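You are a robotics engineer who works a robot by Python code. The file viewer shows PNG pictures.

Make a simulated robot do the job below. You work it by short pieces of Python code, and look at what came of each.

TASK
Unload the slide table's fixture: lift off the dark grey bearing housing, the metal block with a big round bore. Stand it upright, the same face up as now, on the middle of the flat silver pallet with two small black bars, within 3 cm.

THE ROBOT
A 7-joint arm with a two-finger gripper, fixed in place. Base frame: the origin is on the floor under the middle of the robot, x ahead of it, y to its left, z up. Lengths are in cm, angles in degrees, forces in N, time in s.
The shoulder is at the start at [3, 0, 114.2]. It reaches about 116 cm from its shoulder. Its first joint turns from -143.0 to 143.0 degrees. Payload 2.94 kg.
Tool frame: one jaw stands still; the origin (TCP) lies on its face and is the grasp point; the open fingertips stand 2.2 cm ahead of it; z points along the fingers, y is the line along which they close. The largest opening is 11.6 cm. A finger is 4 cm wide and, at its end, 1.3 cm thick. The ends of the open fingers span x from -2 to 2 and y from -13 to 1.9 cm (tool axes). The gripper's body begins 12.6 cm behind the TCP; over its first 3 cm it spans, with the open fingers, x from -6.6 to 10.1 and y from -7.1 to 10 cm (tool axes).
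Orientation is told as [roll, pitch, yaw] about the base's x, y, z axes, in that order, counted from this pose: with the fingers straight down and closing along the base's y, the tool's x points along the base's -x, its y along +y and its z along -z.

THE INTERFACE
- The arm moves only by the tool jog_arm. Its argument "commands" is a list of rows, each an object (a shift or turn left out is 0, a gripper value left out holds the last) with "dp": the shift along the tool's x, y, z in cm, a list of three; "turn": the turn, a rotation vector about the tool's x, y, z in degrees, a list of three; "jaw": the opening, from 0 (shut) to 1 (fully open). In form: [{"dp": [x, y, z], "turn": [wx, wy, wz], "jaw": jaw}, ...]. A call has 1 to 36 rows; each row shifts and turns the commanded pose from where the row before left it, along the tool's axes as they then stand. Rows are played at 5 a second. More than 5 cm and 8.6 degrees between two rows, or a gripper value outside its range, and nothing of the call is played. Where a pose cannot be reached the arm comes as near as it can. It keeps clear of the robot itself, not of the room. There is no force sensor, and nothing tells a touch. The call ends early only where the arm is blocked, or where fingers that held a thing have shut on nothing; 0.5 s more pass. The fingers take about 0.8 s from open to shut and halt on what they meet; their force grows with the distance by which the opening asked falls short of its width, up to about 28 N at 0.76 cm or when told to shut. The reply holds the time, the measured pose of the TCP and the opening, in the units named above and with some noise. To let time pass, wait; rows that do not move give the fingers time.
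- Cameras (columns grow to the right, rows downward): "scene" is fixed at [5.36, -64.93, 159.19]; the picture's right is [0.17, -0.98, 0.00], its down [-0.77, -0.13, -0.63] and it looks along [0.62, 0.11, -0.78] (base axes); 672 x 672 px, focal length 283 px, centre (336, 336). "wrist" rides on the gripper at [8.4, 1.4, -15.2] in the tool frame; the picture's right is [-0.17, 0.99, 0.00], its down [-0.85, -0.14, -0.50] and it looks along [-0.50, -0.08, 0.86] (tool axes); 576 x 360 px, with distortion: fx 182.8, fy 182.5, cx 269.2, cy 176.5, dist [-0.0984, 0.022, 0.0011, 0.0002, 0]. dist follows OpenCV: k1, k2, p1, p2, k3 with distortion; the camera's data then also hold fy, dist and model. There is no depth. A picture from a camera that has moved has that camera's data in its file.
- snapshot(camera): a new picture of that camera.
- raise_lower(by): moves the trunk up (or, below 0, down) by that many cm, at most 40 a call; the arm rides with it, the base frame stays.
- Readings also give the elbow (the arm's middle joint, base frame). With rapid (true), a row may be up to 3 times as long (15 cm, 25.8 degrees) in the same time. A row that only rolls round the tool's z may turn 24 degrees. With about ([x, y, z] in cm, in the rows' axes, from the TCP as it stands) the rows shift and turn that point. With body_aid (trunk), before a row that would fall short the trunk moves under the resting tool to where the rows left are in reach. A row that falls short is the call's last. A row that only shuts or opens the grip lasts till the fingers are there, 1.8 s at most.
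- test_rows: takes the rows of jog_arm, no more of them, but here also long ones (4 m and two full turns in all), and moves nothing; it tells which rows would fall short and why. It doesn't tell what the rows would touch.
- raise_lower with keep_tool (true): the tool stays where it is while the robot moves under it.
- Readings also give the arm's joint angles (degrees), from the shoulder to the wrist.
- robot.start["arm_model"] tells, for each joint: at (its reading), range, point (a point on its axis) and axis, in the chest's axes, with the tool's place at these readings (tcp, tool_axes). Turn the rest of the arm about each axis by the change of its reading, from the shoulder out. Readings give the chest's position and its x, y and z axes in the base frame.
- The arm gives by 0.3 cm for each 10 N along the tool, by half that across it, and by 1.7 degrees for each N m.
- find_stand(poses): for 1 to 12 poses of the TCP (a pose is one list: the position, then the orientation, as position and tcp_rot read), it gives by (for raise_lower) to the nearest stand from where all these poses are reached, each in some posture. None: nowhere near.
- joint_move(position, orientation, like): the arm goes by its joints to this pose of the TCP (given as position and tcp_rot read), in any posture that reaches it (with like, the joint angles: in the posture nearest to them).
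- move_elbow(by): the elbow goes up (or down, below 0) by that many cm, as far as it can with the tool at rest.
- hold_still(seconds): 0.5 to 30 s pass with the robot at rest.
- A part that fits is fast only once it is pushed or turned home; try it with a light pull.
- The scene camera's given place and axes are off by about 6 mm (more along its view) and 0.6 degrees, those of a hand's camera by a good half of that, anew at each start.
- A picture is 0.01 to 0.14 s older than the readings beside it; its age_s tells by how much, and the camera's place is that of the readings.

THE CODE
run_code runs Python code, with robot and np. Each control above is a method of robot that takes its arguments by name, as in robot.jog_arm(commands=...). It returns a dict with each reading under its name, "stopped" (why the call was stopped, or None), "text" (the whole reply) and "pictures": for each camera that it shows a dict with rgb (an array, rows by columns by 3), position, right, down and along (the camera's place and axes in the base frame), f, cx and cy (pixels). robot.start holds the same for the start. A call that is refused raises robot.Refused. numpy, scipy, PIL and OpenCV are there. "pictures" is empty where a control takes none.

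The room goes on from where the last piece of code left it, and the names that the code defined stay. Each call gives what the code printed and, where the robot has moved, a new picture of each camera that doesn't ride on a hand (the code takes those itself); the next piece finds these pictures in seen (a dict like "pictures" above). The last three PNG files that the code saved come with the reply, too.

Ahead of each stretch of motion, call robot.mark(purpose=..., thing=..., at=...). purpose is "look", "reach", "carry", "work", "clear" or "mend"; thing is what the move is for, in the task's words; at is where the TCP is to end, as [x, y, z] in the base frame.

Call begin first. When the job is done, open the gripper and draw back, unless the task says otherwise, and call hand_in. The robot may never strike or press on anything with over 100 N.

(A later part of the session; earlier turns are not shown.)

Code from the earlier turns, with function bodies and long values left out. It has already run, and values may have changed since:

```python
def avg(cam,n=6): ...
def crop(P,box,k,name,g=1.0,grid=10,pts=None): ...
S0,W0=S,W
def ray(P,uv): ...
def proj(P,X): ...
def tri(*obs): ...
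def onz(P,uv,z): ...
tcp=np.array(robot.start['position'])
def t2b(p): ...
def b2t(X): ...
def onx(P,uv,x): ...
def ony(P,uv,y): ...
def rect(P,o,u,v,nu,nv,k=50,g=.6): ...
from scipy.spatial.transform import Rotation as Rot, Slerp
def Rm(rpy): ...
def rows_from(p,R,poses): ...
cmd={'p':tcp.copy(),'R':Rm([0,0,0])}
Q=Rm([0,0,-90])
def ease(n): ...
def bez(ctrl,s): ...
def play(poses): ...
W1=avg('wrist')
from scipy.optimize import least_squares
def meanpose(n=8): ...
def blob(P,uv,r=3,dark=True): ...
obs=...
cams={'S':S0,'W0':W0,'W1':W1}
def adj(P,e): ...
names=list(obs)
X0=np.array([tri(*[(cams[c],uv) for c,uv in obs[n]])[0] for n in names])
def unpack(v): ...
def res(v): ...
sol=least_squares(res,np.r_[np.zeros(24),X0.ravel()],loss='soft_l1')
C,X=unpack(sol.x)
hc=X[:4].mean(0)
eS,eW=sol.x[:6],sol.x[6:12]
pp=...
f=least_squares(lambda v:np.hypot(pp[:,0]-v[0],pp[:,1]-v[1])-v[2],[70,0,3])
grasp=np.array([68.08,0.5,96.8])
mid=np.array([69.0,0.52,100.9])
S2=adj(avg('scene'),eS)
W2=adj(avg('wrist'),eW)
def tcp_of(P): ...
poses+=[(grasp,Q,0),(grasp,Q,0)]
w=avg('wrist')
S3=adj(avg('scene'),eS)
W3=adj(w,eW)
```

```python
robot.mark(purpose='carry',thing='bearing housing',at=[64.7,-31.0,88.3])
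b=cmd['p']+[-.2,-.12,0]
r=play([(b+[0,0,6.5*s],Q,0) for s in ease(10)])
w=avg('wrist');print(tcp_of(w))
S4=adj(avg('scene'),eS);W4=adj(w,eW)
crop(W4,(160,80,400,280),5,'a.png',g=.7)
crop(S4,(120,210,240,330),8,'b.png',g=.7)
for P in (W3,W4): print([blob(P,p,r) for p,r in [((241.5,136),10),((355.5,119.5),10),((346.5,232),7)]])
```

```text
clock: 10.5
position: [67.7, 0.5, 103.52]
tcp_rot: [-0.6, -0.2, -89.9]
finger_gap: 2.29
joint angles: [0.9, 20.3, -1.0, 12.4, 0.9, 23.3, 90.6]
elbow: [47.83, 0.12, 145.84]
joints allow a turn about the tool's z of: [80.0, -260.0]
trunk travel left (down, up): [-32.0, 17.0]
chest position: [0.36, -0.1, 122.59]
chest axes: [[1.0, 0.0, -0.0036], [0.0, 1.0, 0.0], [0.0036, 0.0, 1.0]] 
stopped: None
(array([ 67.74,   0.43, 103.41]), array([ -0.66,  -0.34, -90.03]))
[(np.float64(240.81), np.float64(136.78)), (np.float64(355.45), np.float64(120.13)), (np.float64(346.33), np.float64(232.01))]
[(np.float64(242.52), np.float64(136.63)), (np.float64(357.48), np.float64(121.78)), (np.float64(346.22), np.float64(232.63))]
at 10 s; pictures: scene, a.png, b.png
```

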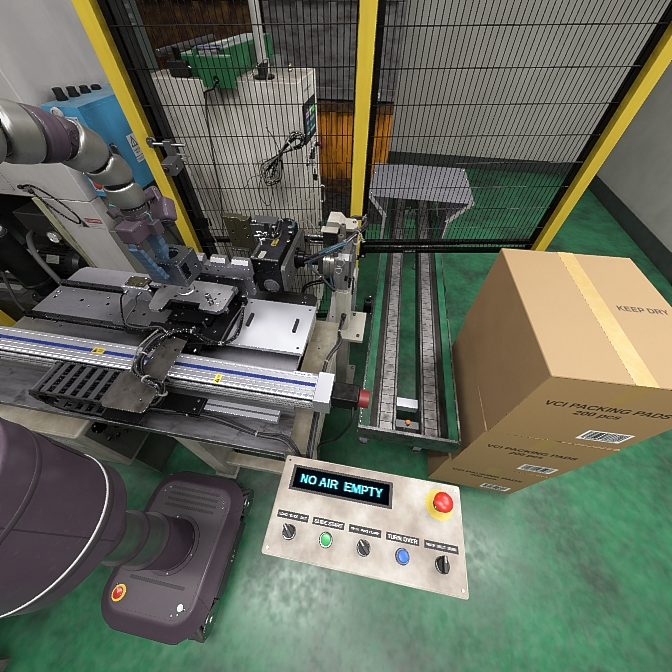

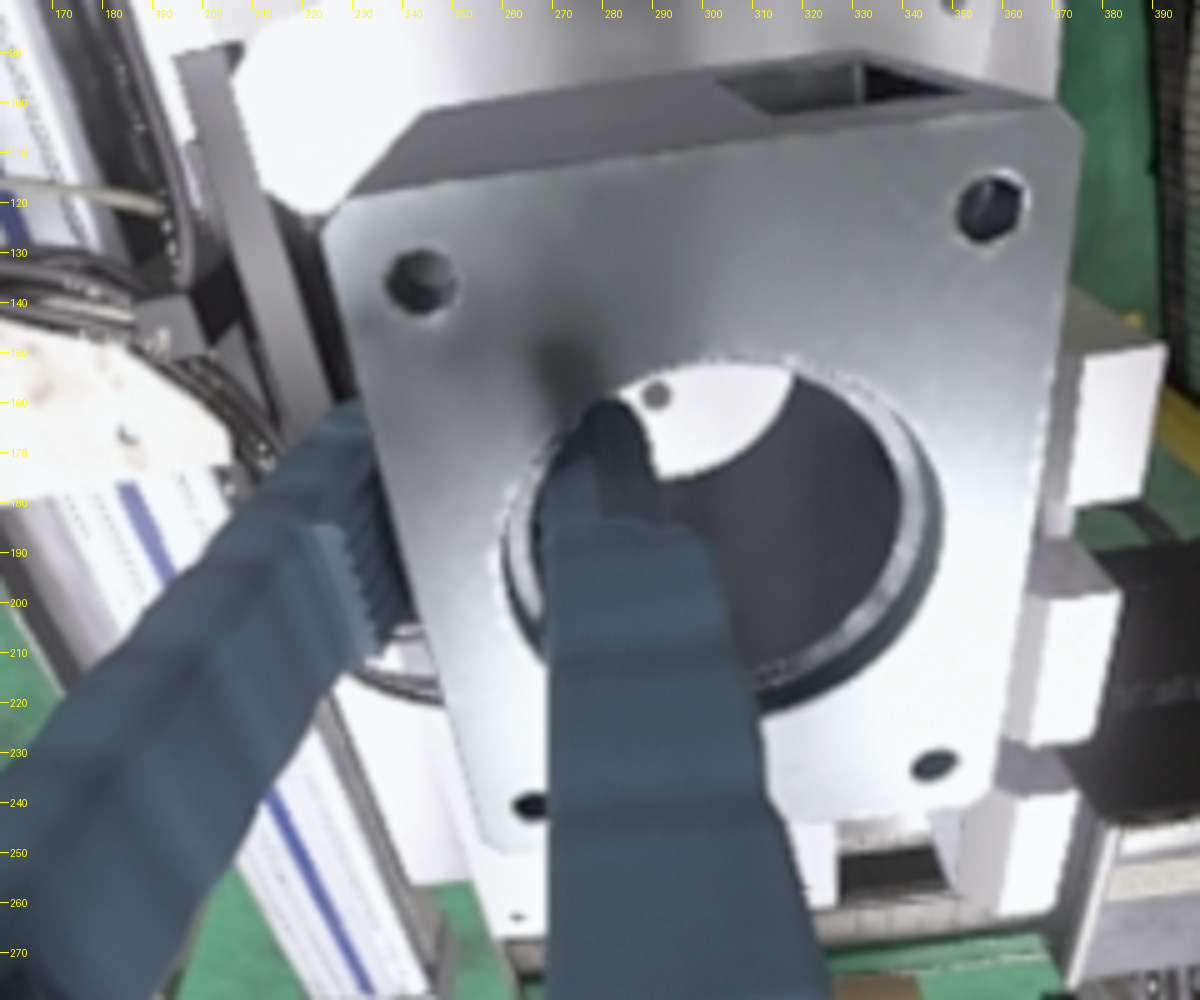

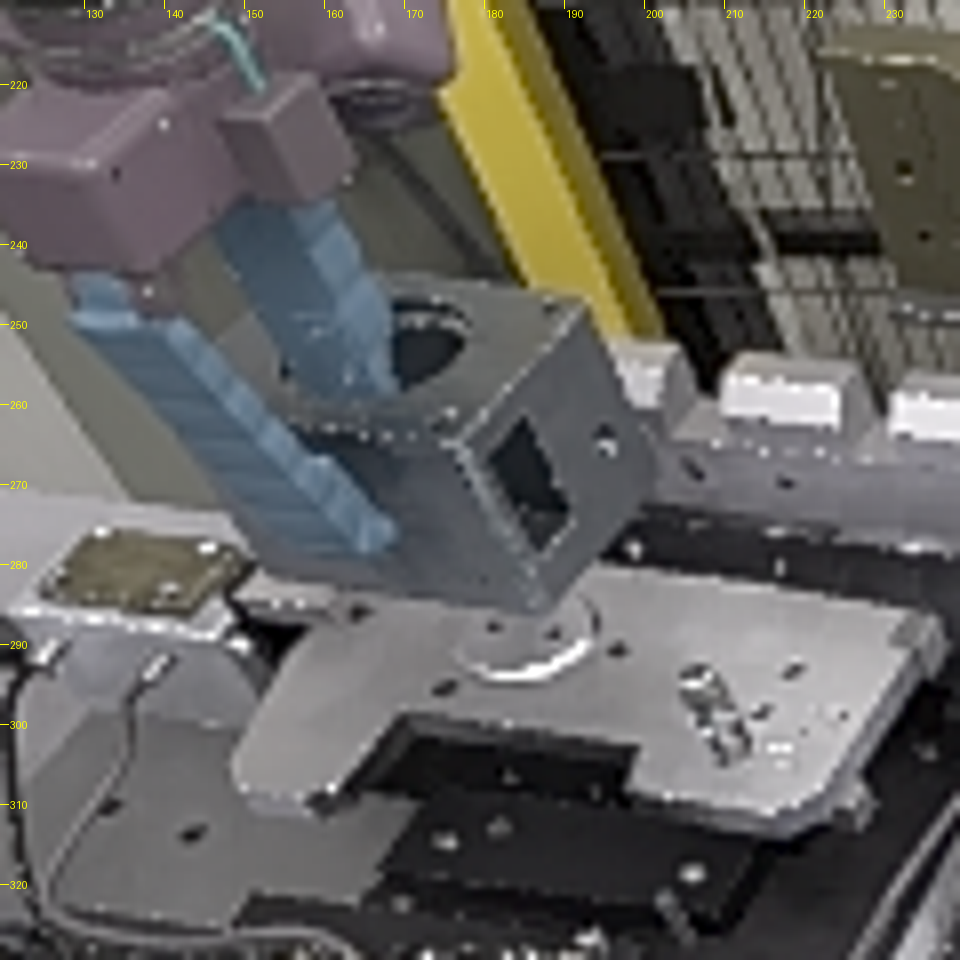

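```python
ctrl=[cmd['p'],[66,-6,106.5],[64.75,-31,108],[64.75,-31.0,105],[64.75,-31.0,90.6]]
path=[bez(ctrl,s) for s in ease(24)]
for p in path: assert p[1]<-28 or p[2]-4.8>98, p
print(np.round(path,1), np.linalg.norm(np.diff(path,axis=0),axis=1).max())
r=play([(p,Q,0) for p in path])
w=avg('wrist');print(tcp_of(w))
S5=adj(avg('scene'),eS);W5=adj(w,eW)
crop(W5,(120,20,440,320),4,'a.png',g=.9)
crop(S5,(200,250,330,370),8,'b.png',g=.8)
for P in (W4,W5): print([blob(P,p,r) for p,r in [((241.5,136),10),((355.5,119.5),10),((346.5,232),7)]])
```

```text
[[ 6.780e+01  3.000e-01  1.034e+02]
 [ 6.780e+01 -1.000e-01  1.035e+02]
 [ 6.760e+01 -7.000e-01  1.038e+02]
 [ 6.740e+01 -1.800e+00  1.041e+02]
 [ 6.710e+01 -3.300e+00  1.045e+02]
 [ 6.690e+01 -5.200e+00  1.049e+02]
 [ 6.660e+01 -7.700e+00  1.053e+02]
 [ 6.630e+01 -1.050e+01  1.057e+02]
 [ 6.600e+01 -1.360e+01  1.059e+02]
 [ 6.570e+01 -1.680e+01  1.060e+02]
 [ 6.550e+01 -1.990e+01  1.059e+02]
 [ 6.530e+01 -2.280e+01  1.055e+02]
 [ 6.510e+01 -2.520e+01  1.048e+02]
 [ 6.500e+01 -2.720e+01  1.039e+02]
 [ 6.490e+01 -2.870e+01  1.026e+02]
 [ 6.480e+01 -2.970e+01  1.011e+02]
 [ 6.480e+01 -3.040e+01  9.950e+01]
 [ 6.480e+01 -3.070e+01  9.770e+01]
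 [ 6.480e+01 -3.090e+01  9.590e+01]
 [ 6.480e+01 -3.100e+01  9.420e+01]
 [ 6.480e+01 -3.100e+01  9.270e+01]
 [ 6.480e+01 -3.100e+01  9.160e+01]
 [ 6.480e+01 -3.100e+01  9.080e+01]
 [ 6.480e+01 -3.100e+01  9.060e+01]] 3.2147270090728988
clock: 16.3
position: [64.66, -31.13, 90.63]
tcp_rot: [-0.3, -0.1, -89.9]
finger_gap: 2.29
joint angles: [15.4, 27.7, 8.0, 6.7, -2.3, 23.3, 59.5]
elbow: [47.46, -20.61, 132.93]
joints allow a turn about the tool's z of: [120.0, -240.0]
trunk travel left (down, up): [-32.0, 17.0]
chest position: [0.41, -0.18, 122.52]
chest axes: [[1.0, 0.0, -0.0036], [0.0, 1.0, 0.0019], [0.0036, -0.0019, 1.0]] 
stopped: None
(array([ 64.61, -31.13,  90.64]), array([-4.000e-01, -9.000e-02, -9.001e+01]))
[(np.float64(242.52), np.float64(136.63)), (np.float64(357.48), np.float64(121.78)), (np.float64(346.22), np.float64(232.63))]
[(np.float64(243.38), np.float64(136.48)), (np.float64(357.41), np.float64(121.49)), (np.float64(346.31), np.float64(232.53))]
at 16 s; pictures: scene, a.png, b.png
```

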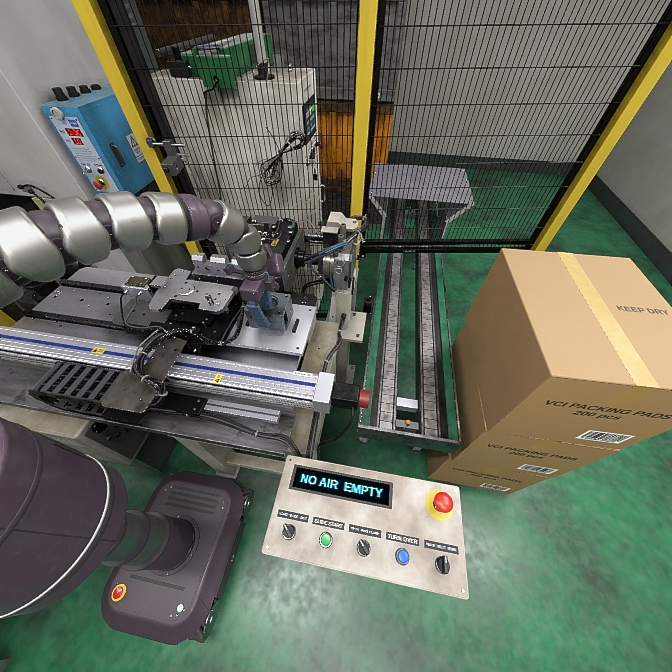

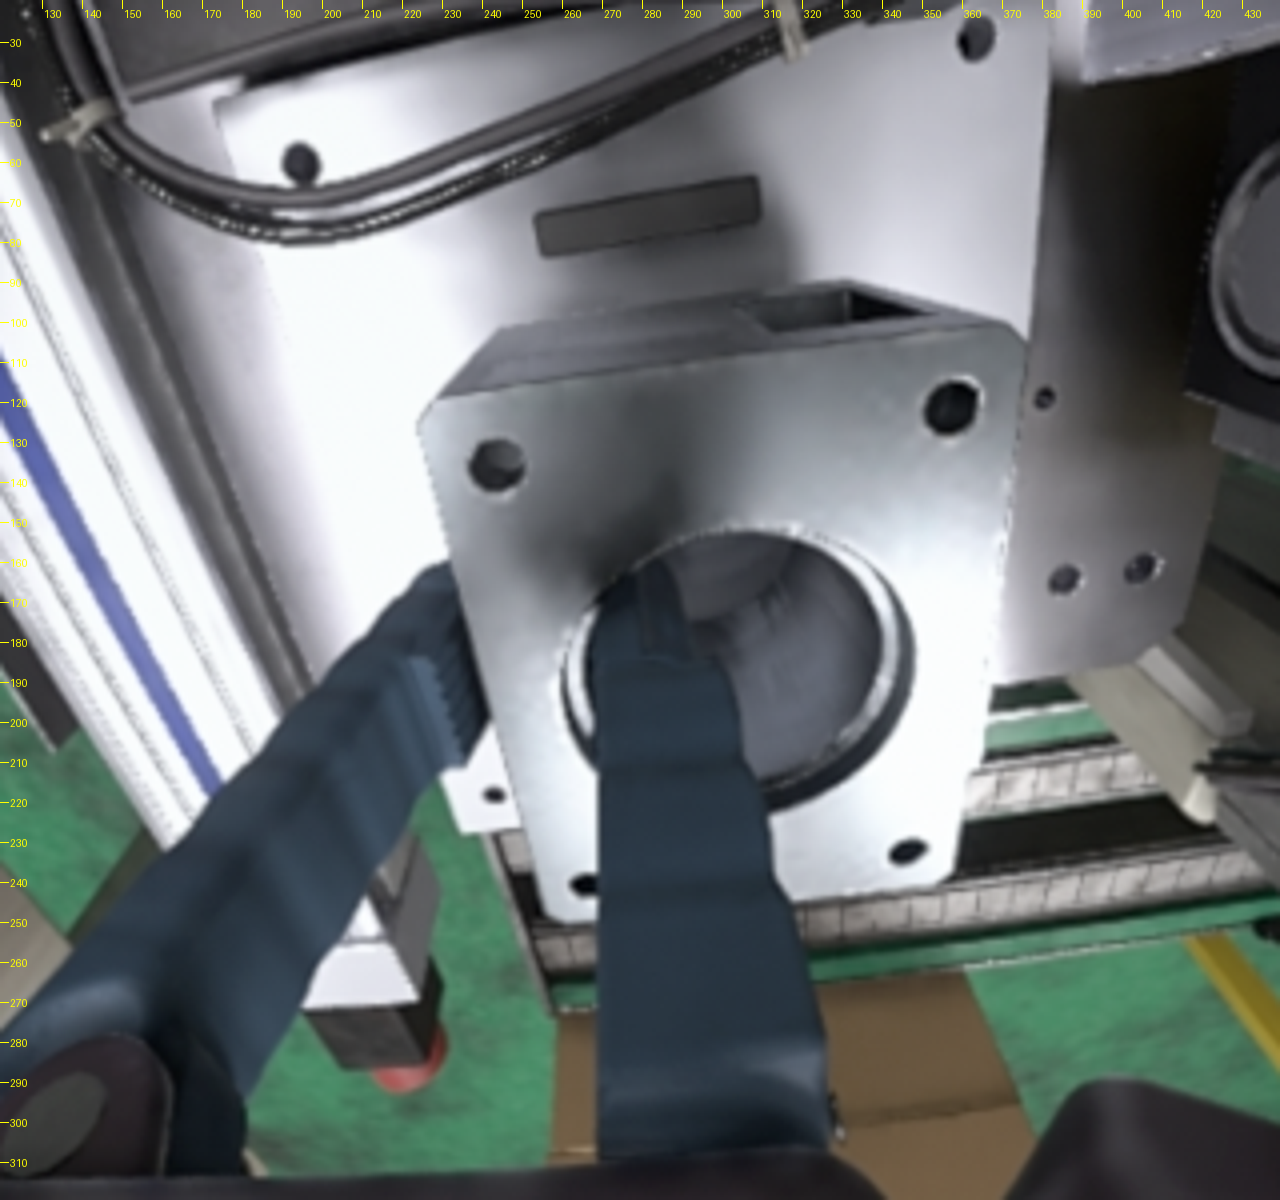

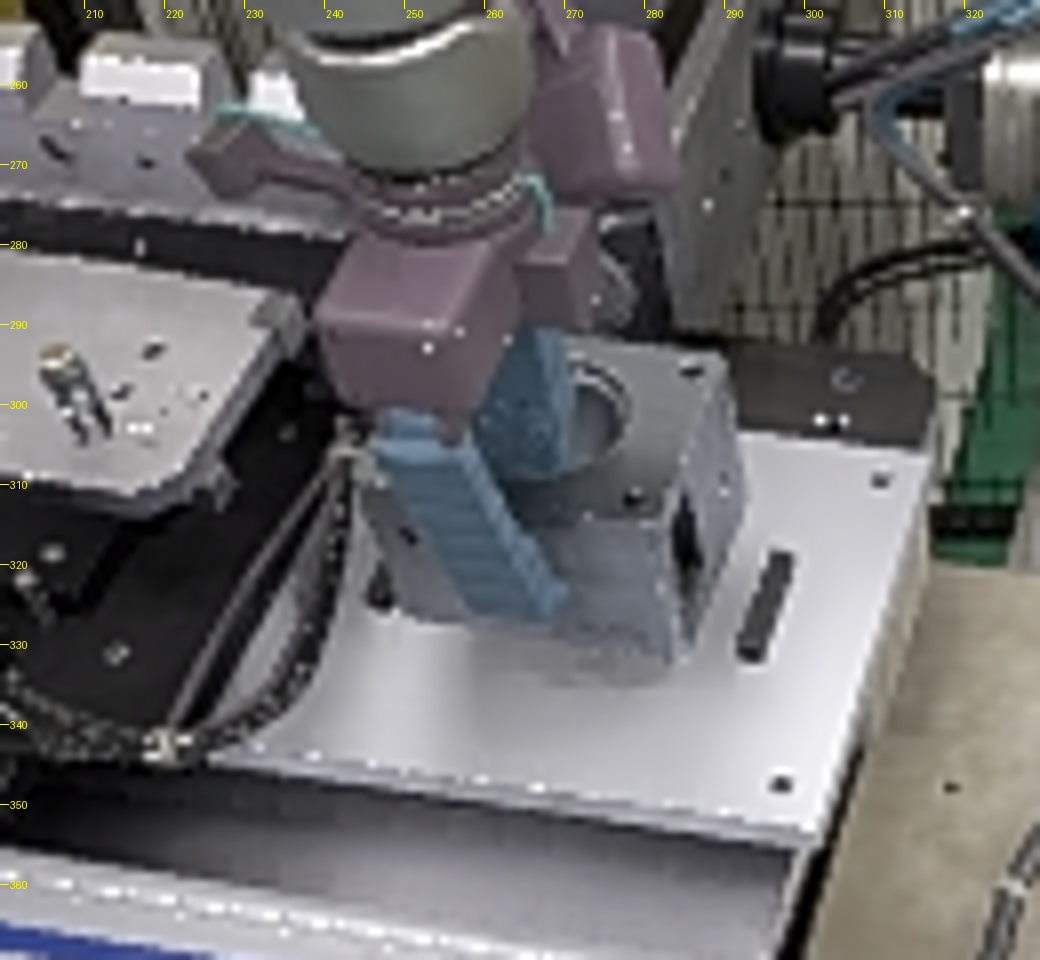

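```python
for n,uv in [('NL',(194.8,60.2)),('FL',(363.7,29.3)),('NR',(243,218)),('barL',(281.5,73))]:
    print(n,onz(W5,uv,83.52 if n!='barL' else 84.3))
print(tri((C['W0'],(224.9,135.3)),(W5,(194.8,60.2)),(C['W1'],(238.5,205.5))),tri((C['S'],(251.2,301.9)),(W5,(363.7,29.3))),tri((C['S'],obs['pNR'][0][1]),(W5,(243,218))))
model=X[:4]-hc
def fit(Wp,uvs,idx,Sp=None,suv=None,sidx=None):
    def f(v):
        Y=Rot.from_rotvec(v[3:],degrees=True).apply(model)+v[:3]
        r=[(proj(Wp,Y[idx])-uvs).ravel(),v[3:]/3]
        if Sp is not None: r.append((proj(Sp,Y[sidx])-suv).ravel()*.5)
        return np.concatenate(r)
    s=least_squares(f,[67,-31,94,0,0,0]);return s.x.round(2),s.fun.round(1)
print(fit(W5,np.array([(357,121.3),(243.7,135.8),(346.4,232.4)]),[0,1,3],S5,np.array([(278.5,311.7),(286,296)]),[2,3]))
```

```text
NL [ 58.12 -19.6   83.52]
FL [ 75.95 -19.63  83.52]
NR [ 58.12 -42.32  83.52]
barL [ 67.08 -22.54  84.3 ]
(array([ 58.1 , -19.57,  83.35]), [0.08, 0.04, 0.08]) (array([ 75.82, -19.7 ,  83.87]), [0.03, 0.03]) (array([ 58.17, -42.38,  83.53]), [0.07, 0.07])
(array([ 67.24, -31.11,  93.96,  -0.33,   0.14,  -1.27]), array([ 0.1, -0.2, -0. ,  0.1,  0. ,  0.1, -0.1,  0. , -0.4,  0.3,  0.4,
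        0.1,  0.2]))
at 16 s; pictures: none, as the robot has not moved
```

```python
end=cmd['p']+[-.05,.13,-2.42]
r=play([(bez([cmd['p'],end],s),Q,0) for s in ease(7)])
w=avg('wrist');print(tcp_of(w),cmd['p'])
S6=adj(avg('scene'),eS);W6=adj(w,eW)
crop(W6,(120,20,440,320),4,'a.png',g=.9)
crop(S6,(200,250,330,370),8,'b.png',g=.8)
for P in (W5,W6):
    u=np.array([blob(P,p,r) for p,r in [((355.5,119.5),10),((241.5,136),10),((346.5,232),7)]]);print(u,fit(P,u,[0,1,3]))
```

```text
clock: 18.0
position: [64.57, -30.91, 88.62]
tcp_rot: [0.0, -0.1, -90.0]
finger_gap: 2.29
joint angles: [15.3, 28.4, 7.9, 6.6, -1.5, 22.6, 59.5]
elbow: [47.54, -20.62, 131.07]
joints allow a turn about the tool's z of: [120.0, -240.0]
trunk travel left (down, up): [-32.0, 17.0]
chest position: [0.38, -0.18, 122.61]
chest axes: [[1.0, 0.0, -0.0029], [0.0, 1.0, 0.0016], [0.0029, -0.0016, 1.0]] 
stopped: None
(array([ 64.67, -30.94,  88.52]), array([-6.000e-02, -2.600e-01, -9.002e+01])) [ 64.7  -30.87  88.18]
[[357.41 121.49]
 [243.38 136.48]
 [346.31 232.53]] (array([ 6.724e+01, -3.112e+01,  9.400e+01,  1.500e-01,  6.000e-02,
       -1.190e+00]), array([-0. ,  0. , -0. , -0. ,  0.1, -0. ,  0. ,  0. , -0.4]))
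[[356.47 120.8 ]
 [242.84 137.04]
 [346.69 232.02]] (array([ 67.27, -30.91,  91.88,  -0.13,   0.17,  -0.72]), array([-0. ,  0.1, -0.1, -0.1,  0.1, -0.1, -0. ,  0.1, -0.2]))
at 18 s; pictures: scene, a.png, b.png
```

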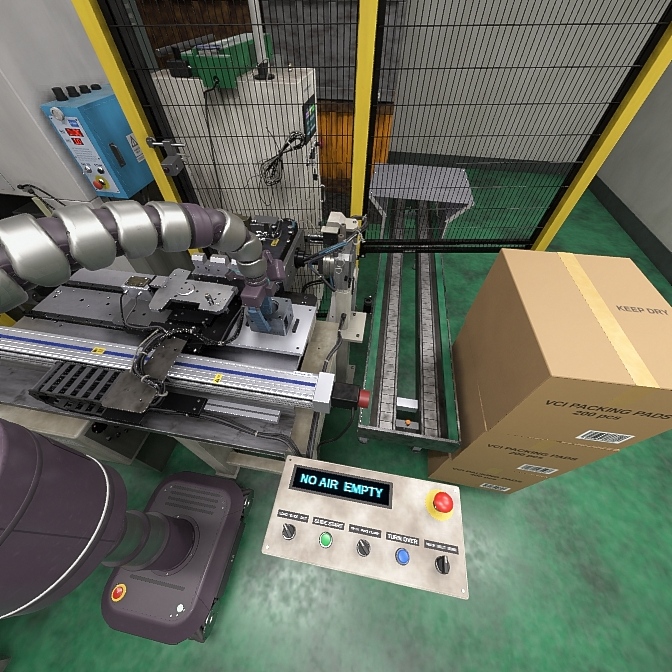

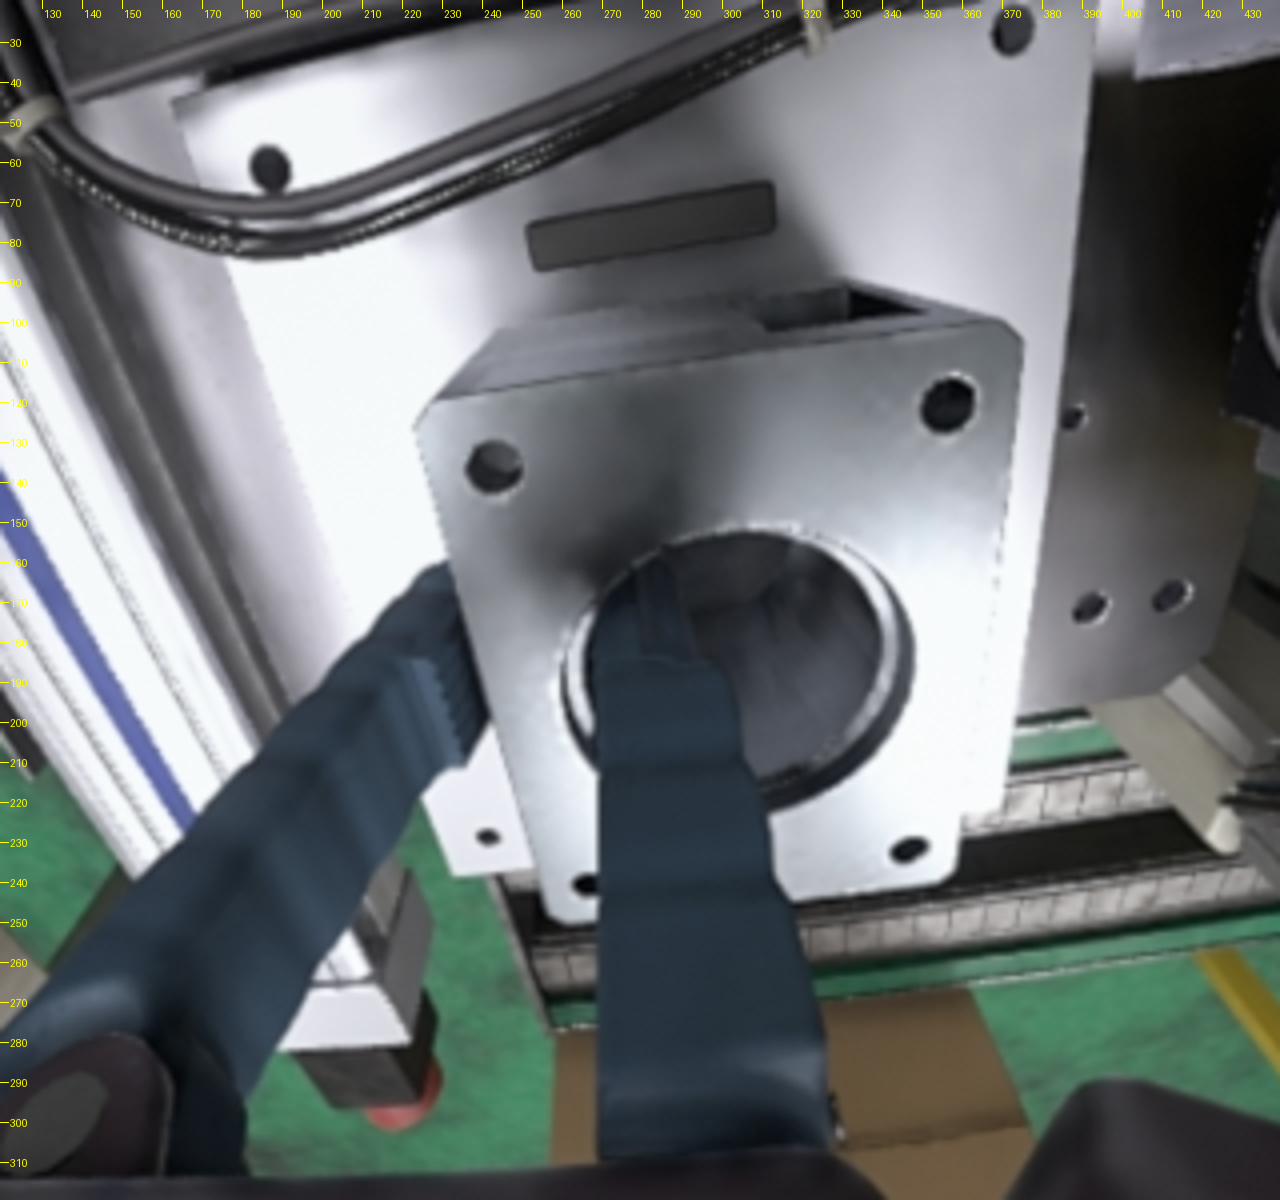

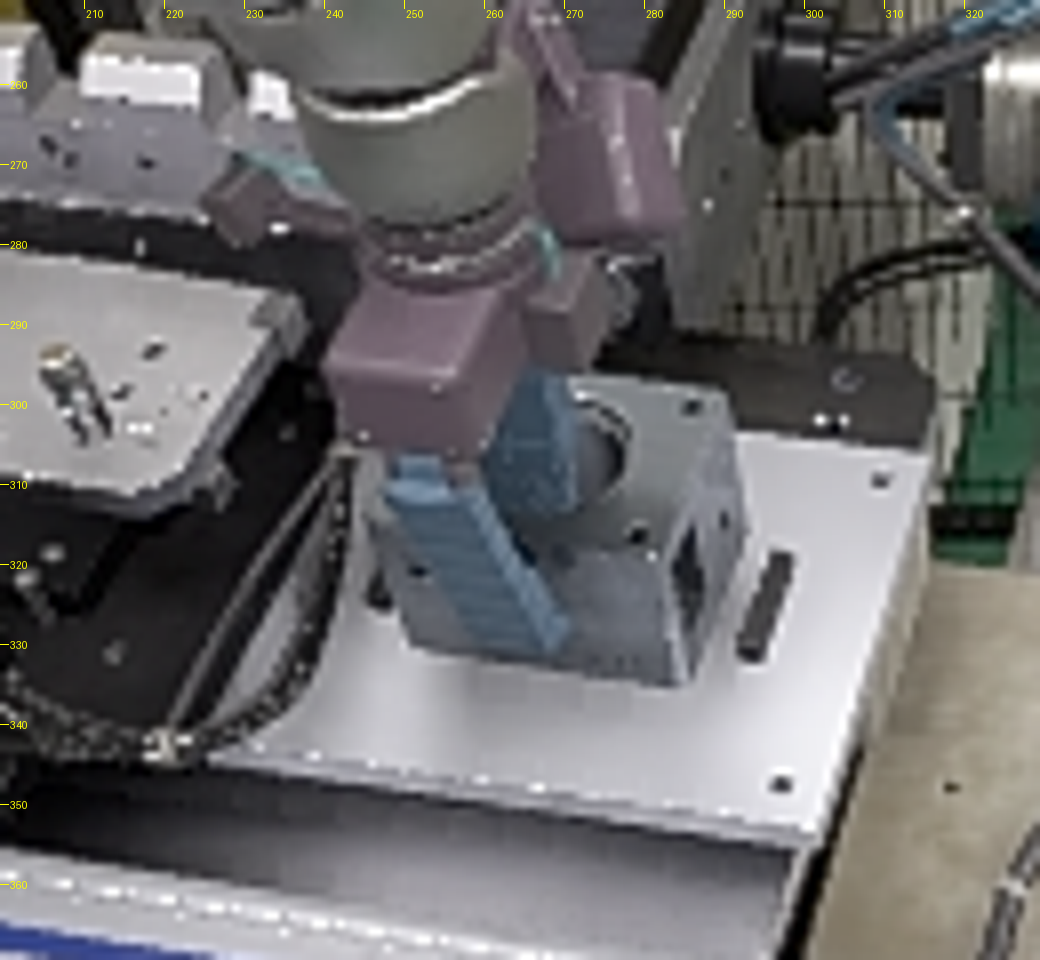

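```python
goal=[63.0,-30.9,109]
robot.mark(purpose='clear',thing='bearing housing',at=goal)
p0=cmd['p'].copy()
poses=[(p0,Q,.5),(p0+[.4,0,.2],Q,.55),(p0+[.9,0,.9],Q,.6),(p0+[1.2,0,2.2],Q,.65),(p0+[1.3,0,4.2],Q,.7),(p0+[1.3,0,6.8],Q,.8),(p0+[1.1,0,9.8],Q,.9),(p0+[.6,0,13],Q,1),(p0+[-.1,0,15.9],Q,1),(p0+[-.8,0,18.2],Q,1),(p0+[-1.35,0,19.9],Q,1),(np.array(goal),Q,1)]
r=play(poses)
S7=adj(avg('scene'),eS);W7=adj(avg('wrist'),eW)
crop(W7,(160,60,400,260),5,'a.png',g=.9)
crop(S7,(200,250,330,370),8,'b.png',g=.8)
rect(W7,[76,-21,91.8],[0,-1,0],[-1,0,0],20,17,g=.9).save('c.png')
```

```text
clock: 21.5
position: [62.92, -31.0, 108.97]
tcp_rot: [-0.1, -0.1, -89.9]
finger_gap: 11.55
joint angles: [16.4, 21.3, 7.5, 7.6, -6.7, 28.3, 60.6]
elbow: [43.52, -19.88, 146.24]
joints allow a turn about the tool's z of: [120.0, -240.0]
trunk travel left (down, up): [-32.0, 17.0]
chest position: [0.31, -0.31, 122.52]
chest axes: [[1.0, 0.0, -0.0022], [0.0, 1.0, 0.0012], [0.0022, -0.0012, 1.0]] 
stopped: None
at 21 s; pictures: scene, a.png, b.png, c.png
```

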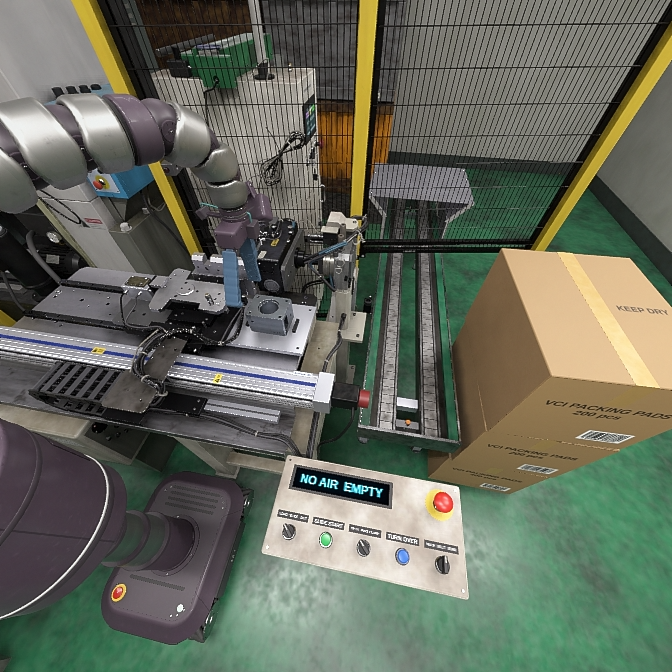

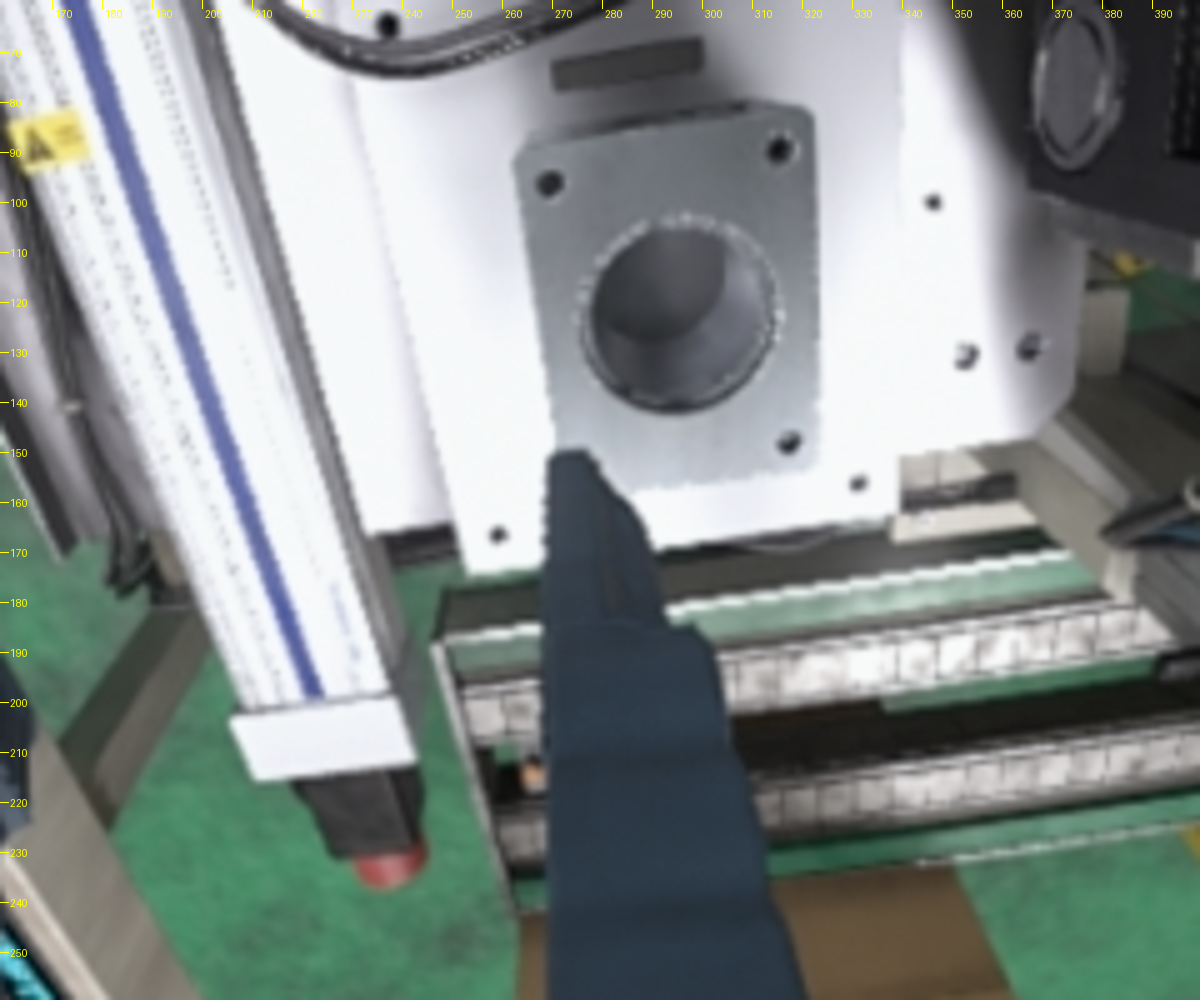

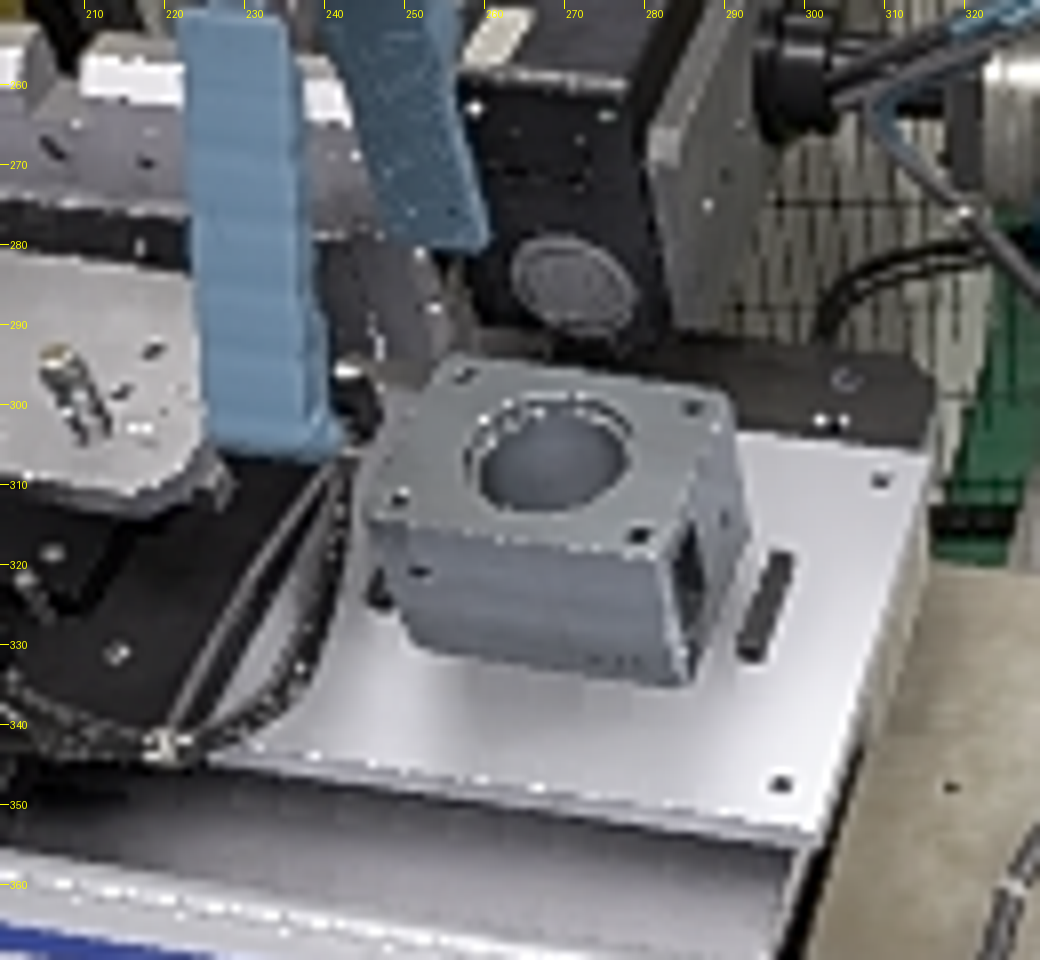

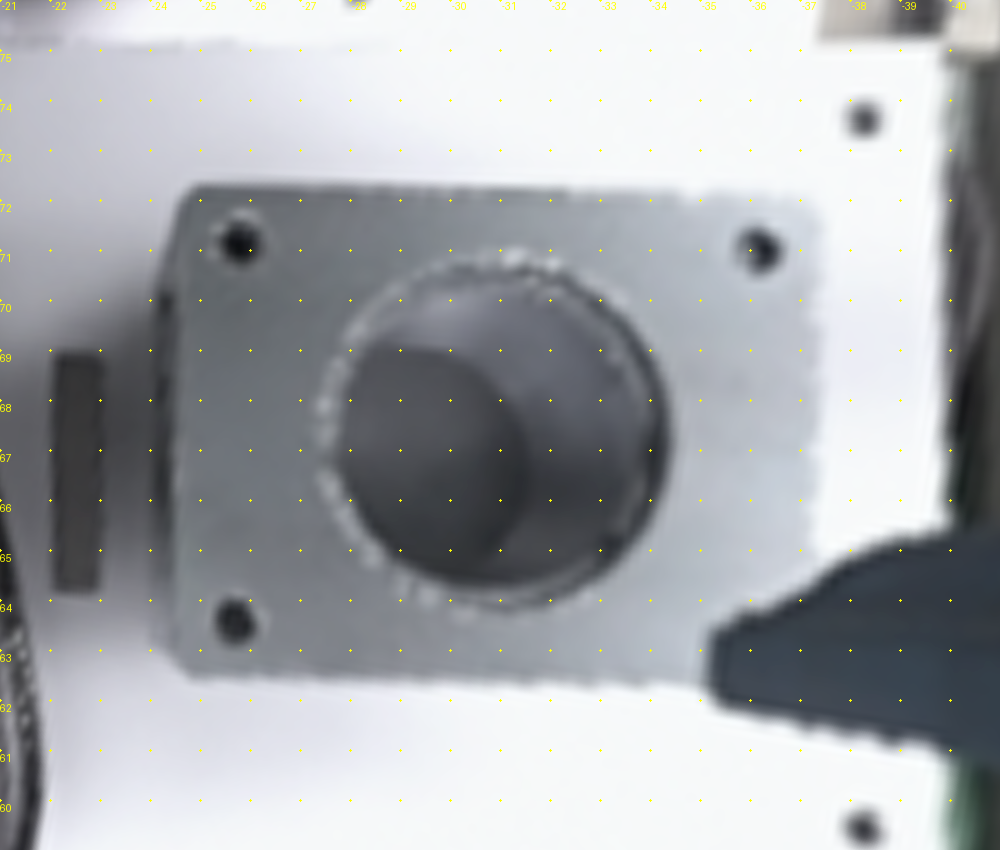

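Request:
hand_in()

```text
Handed in.
```

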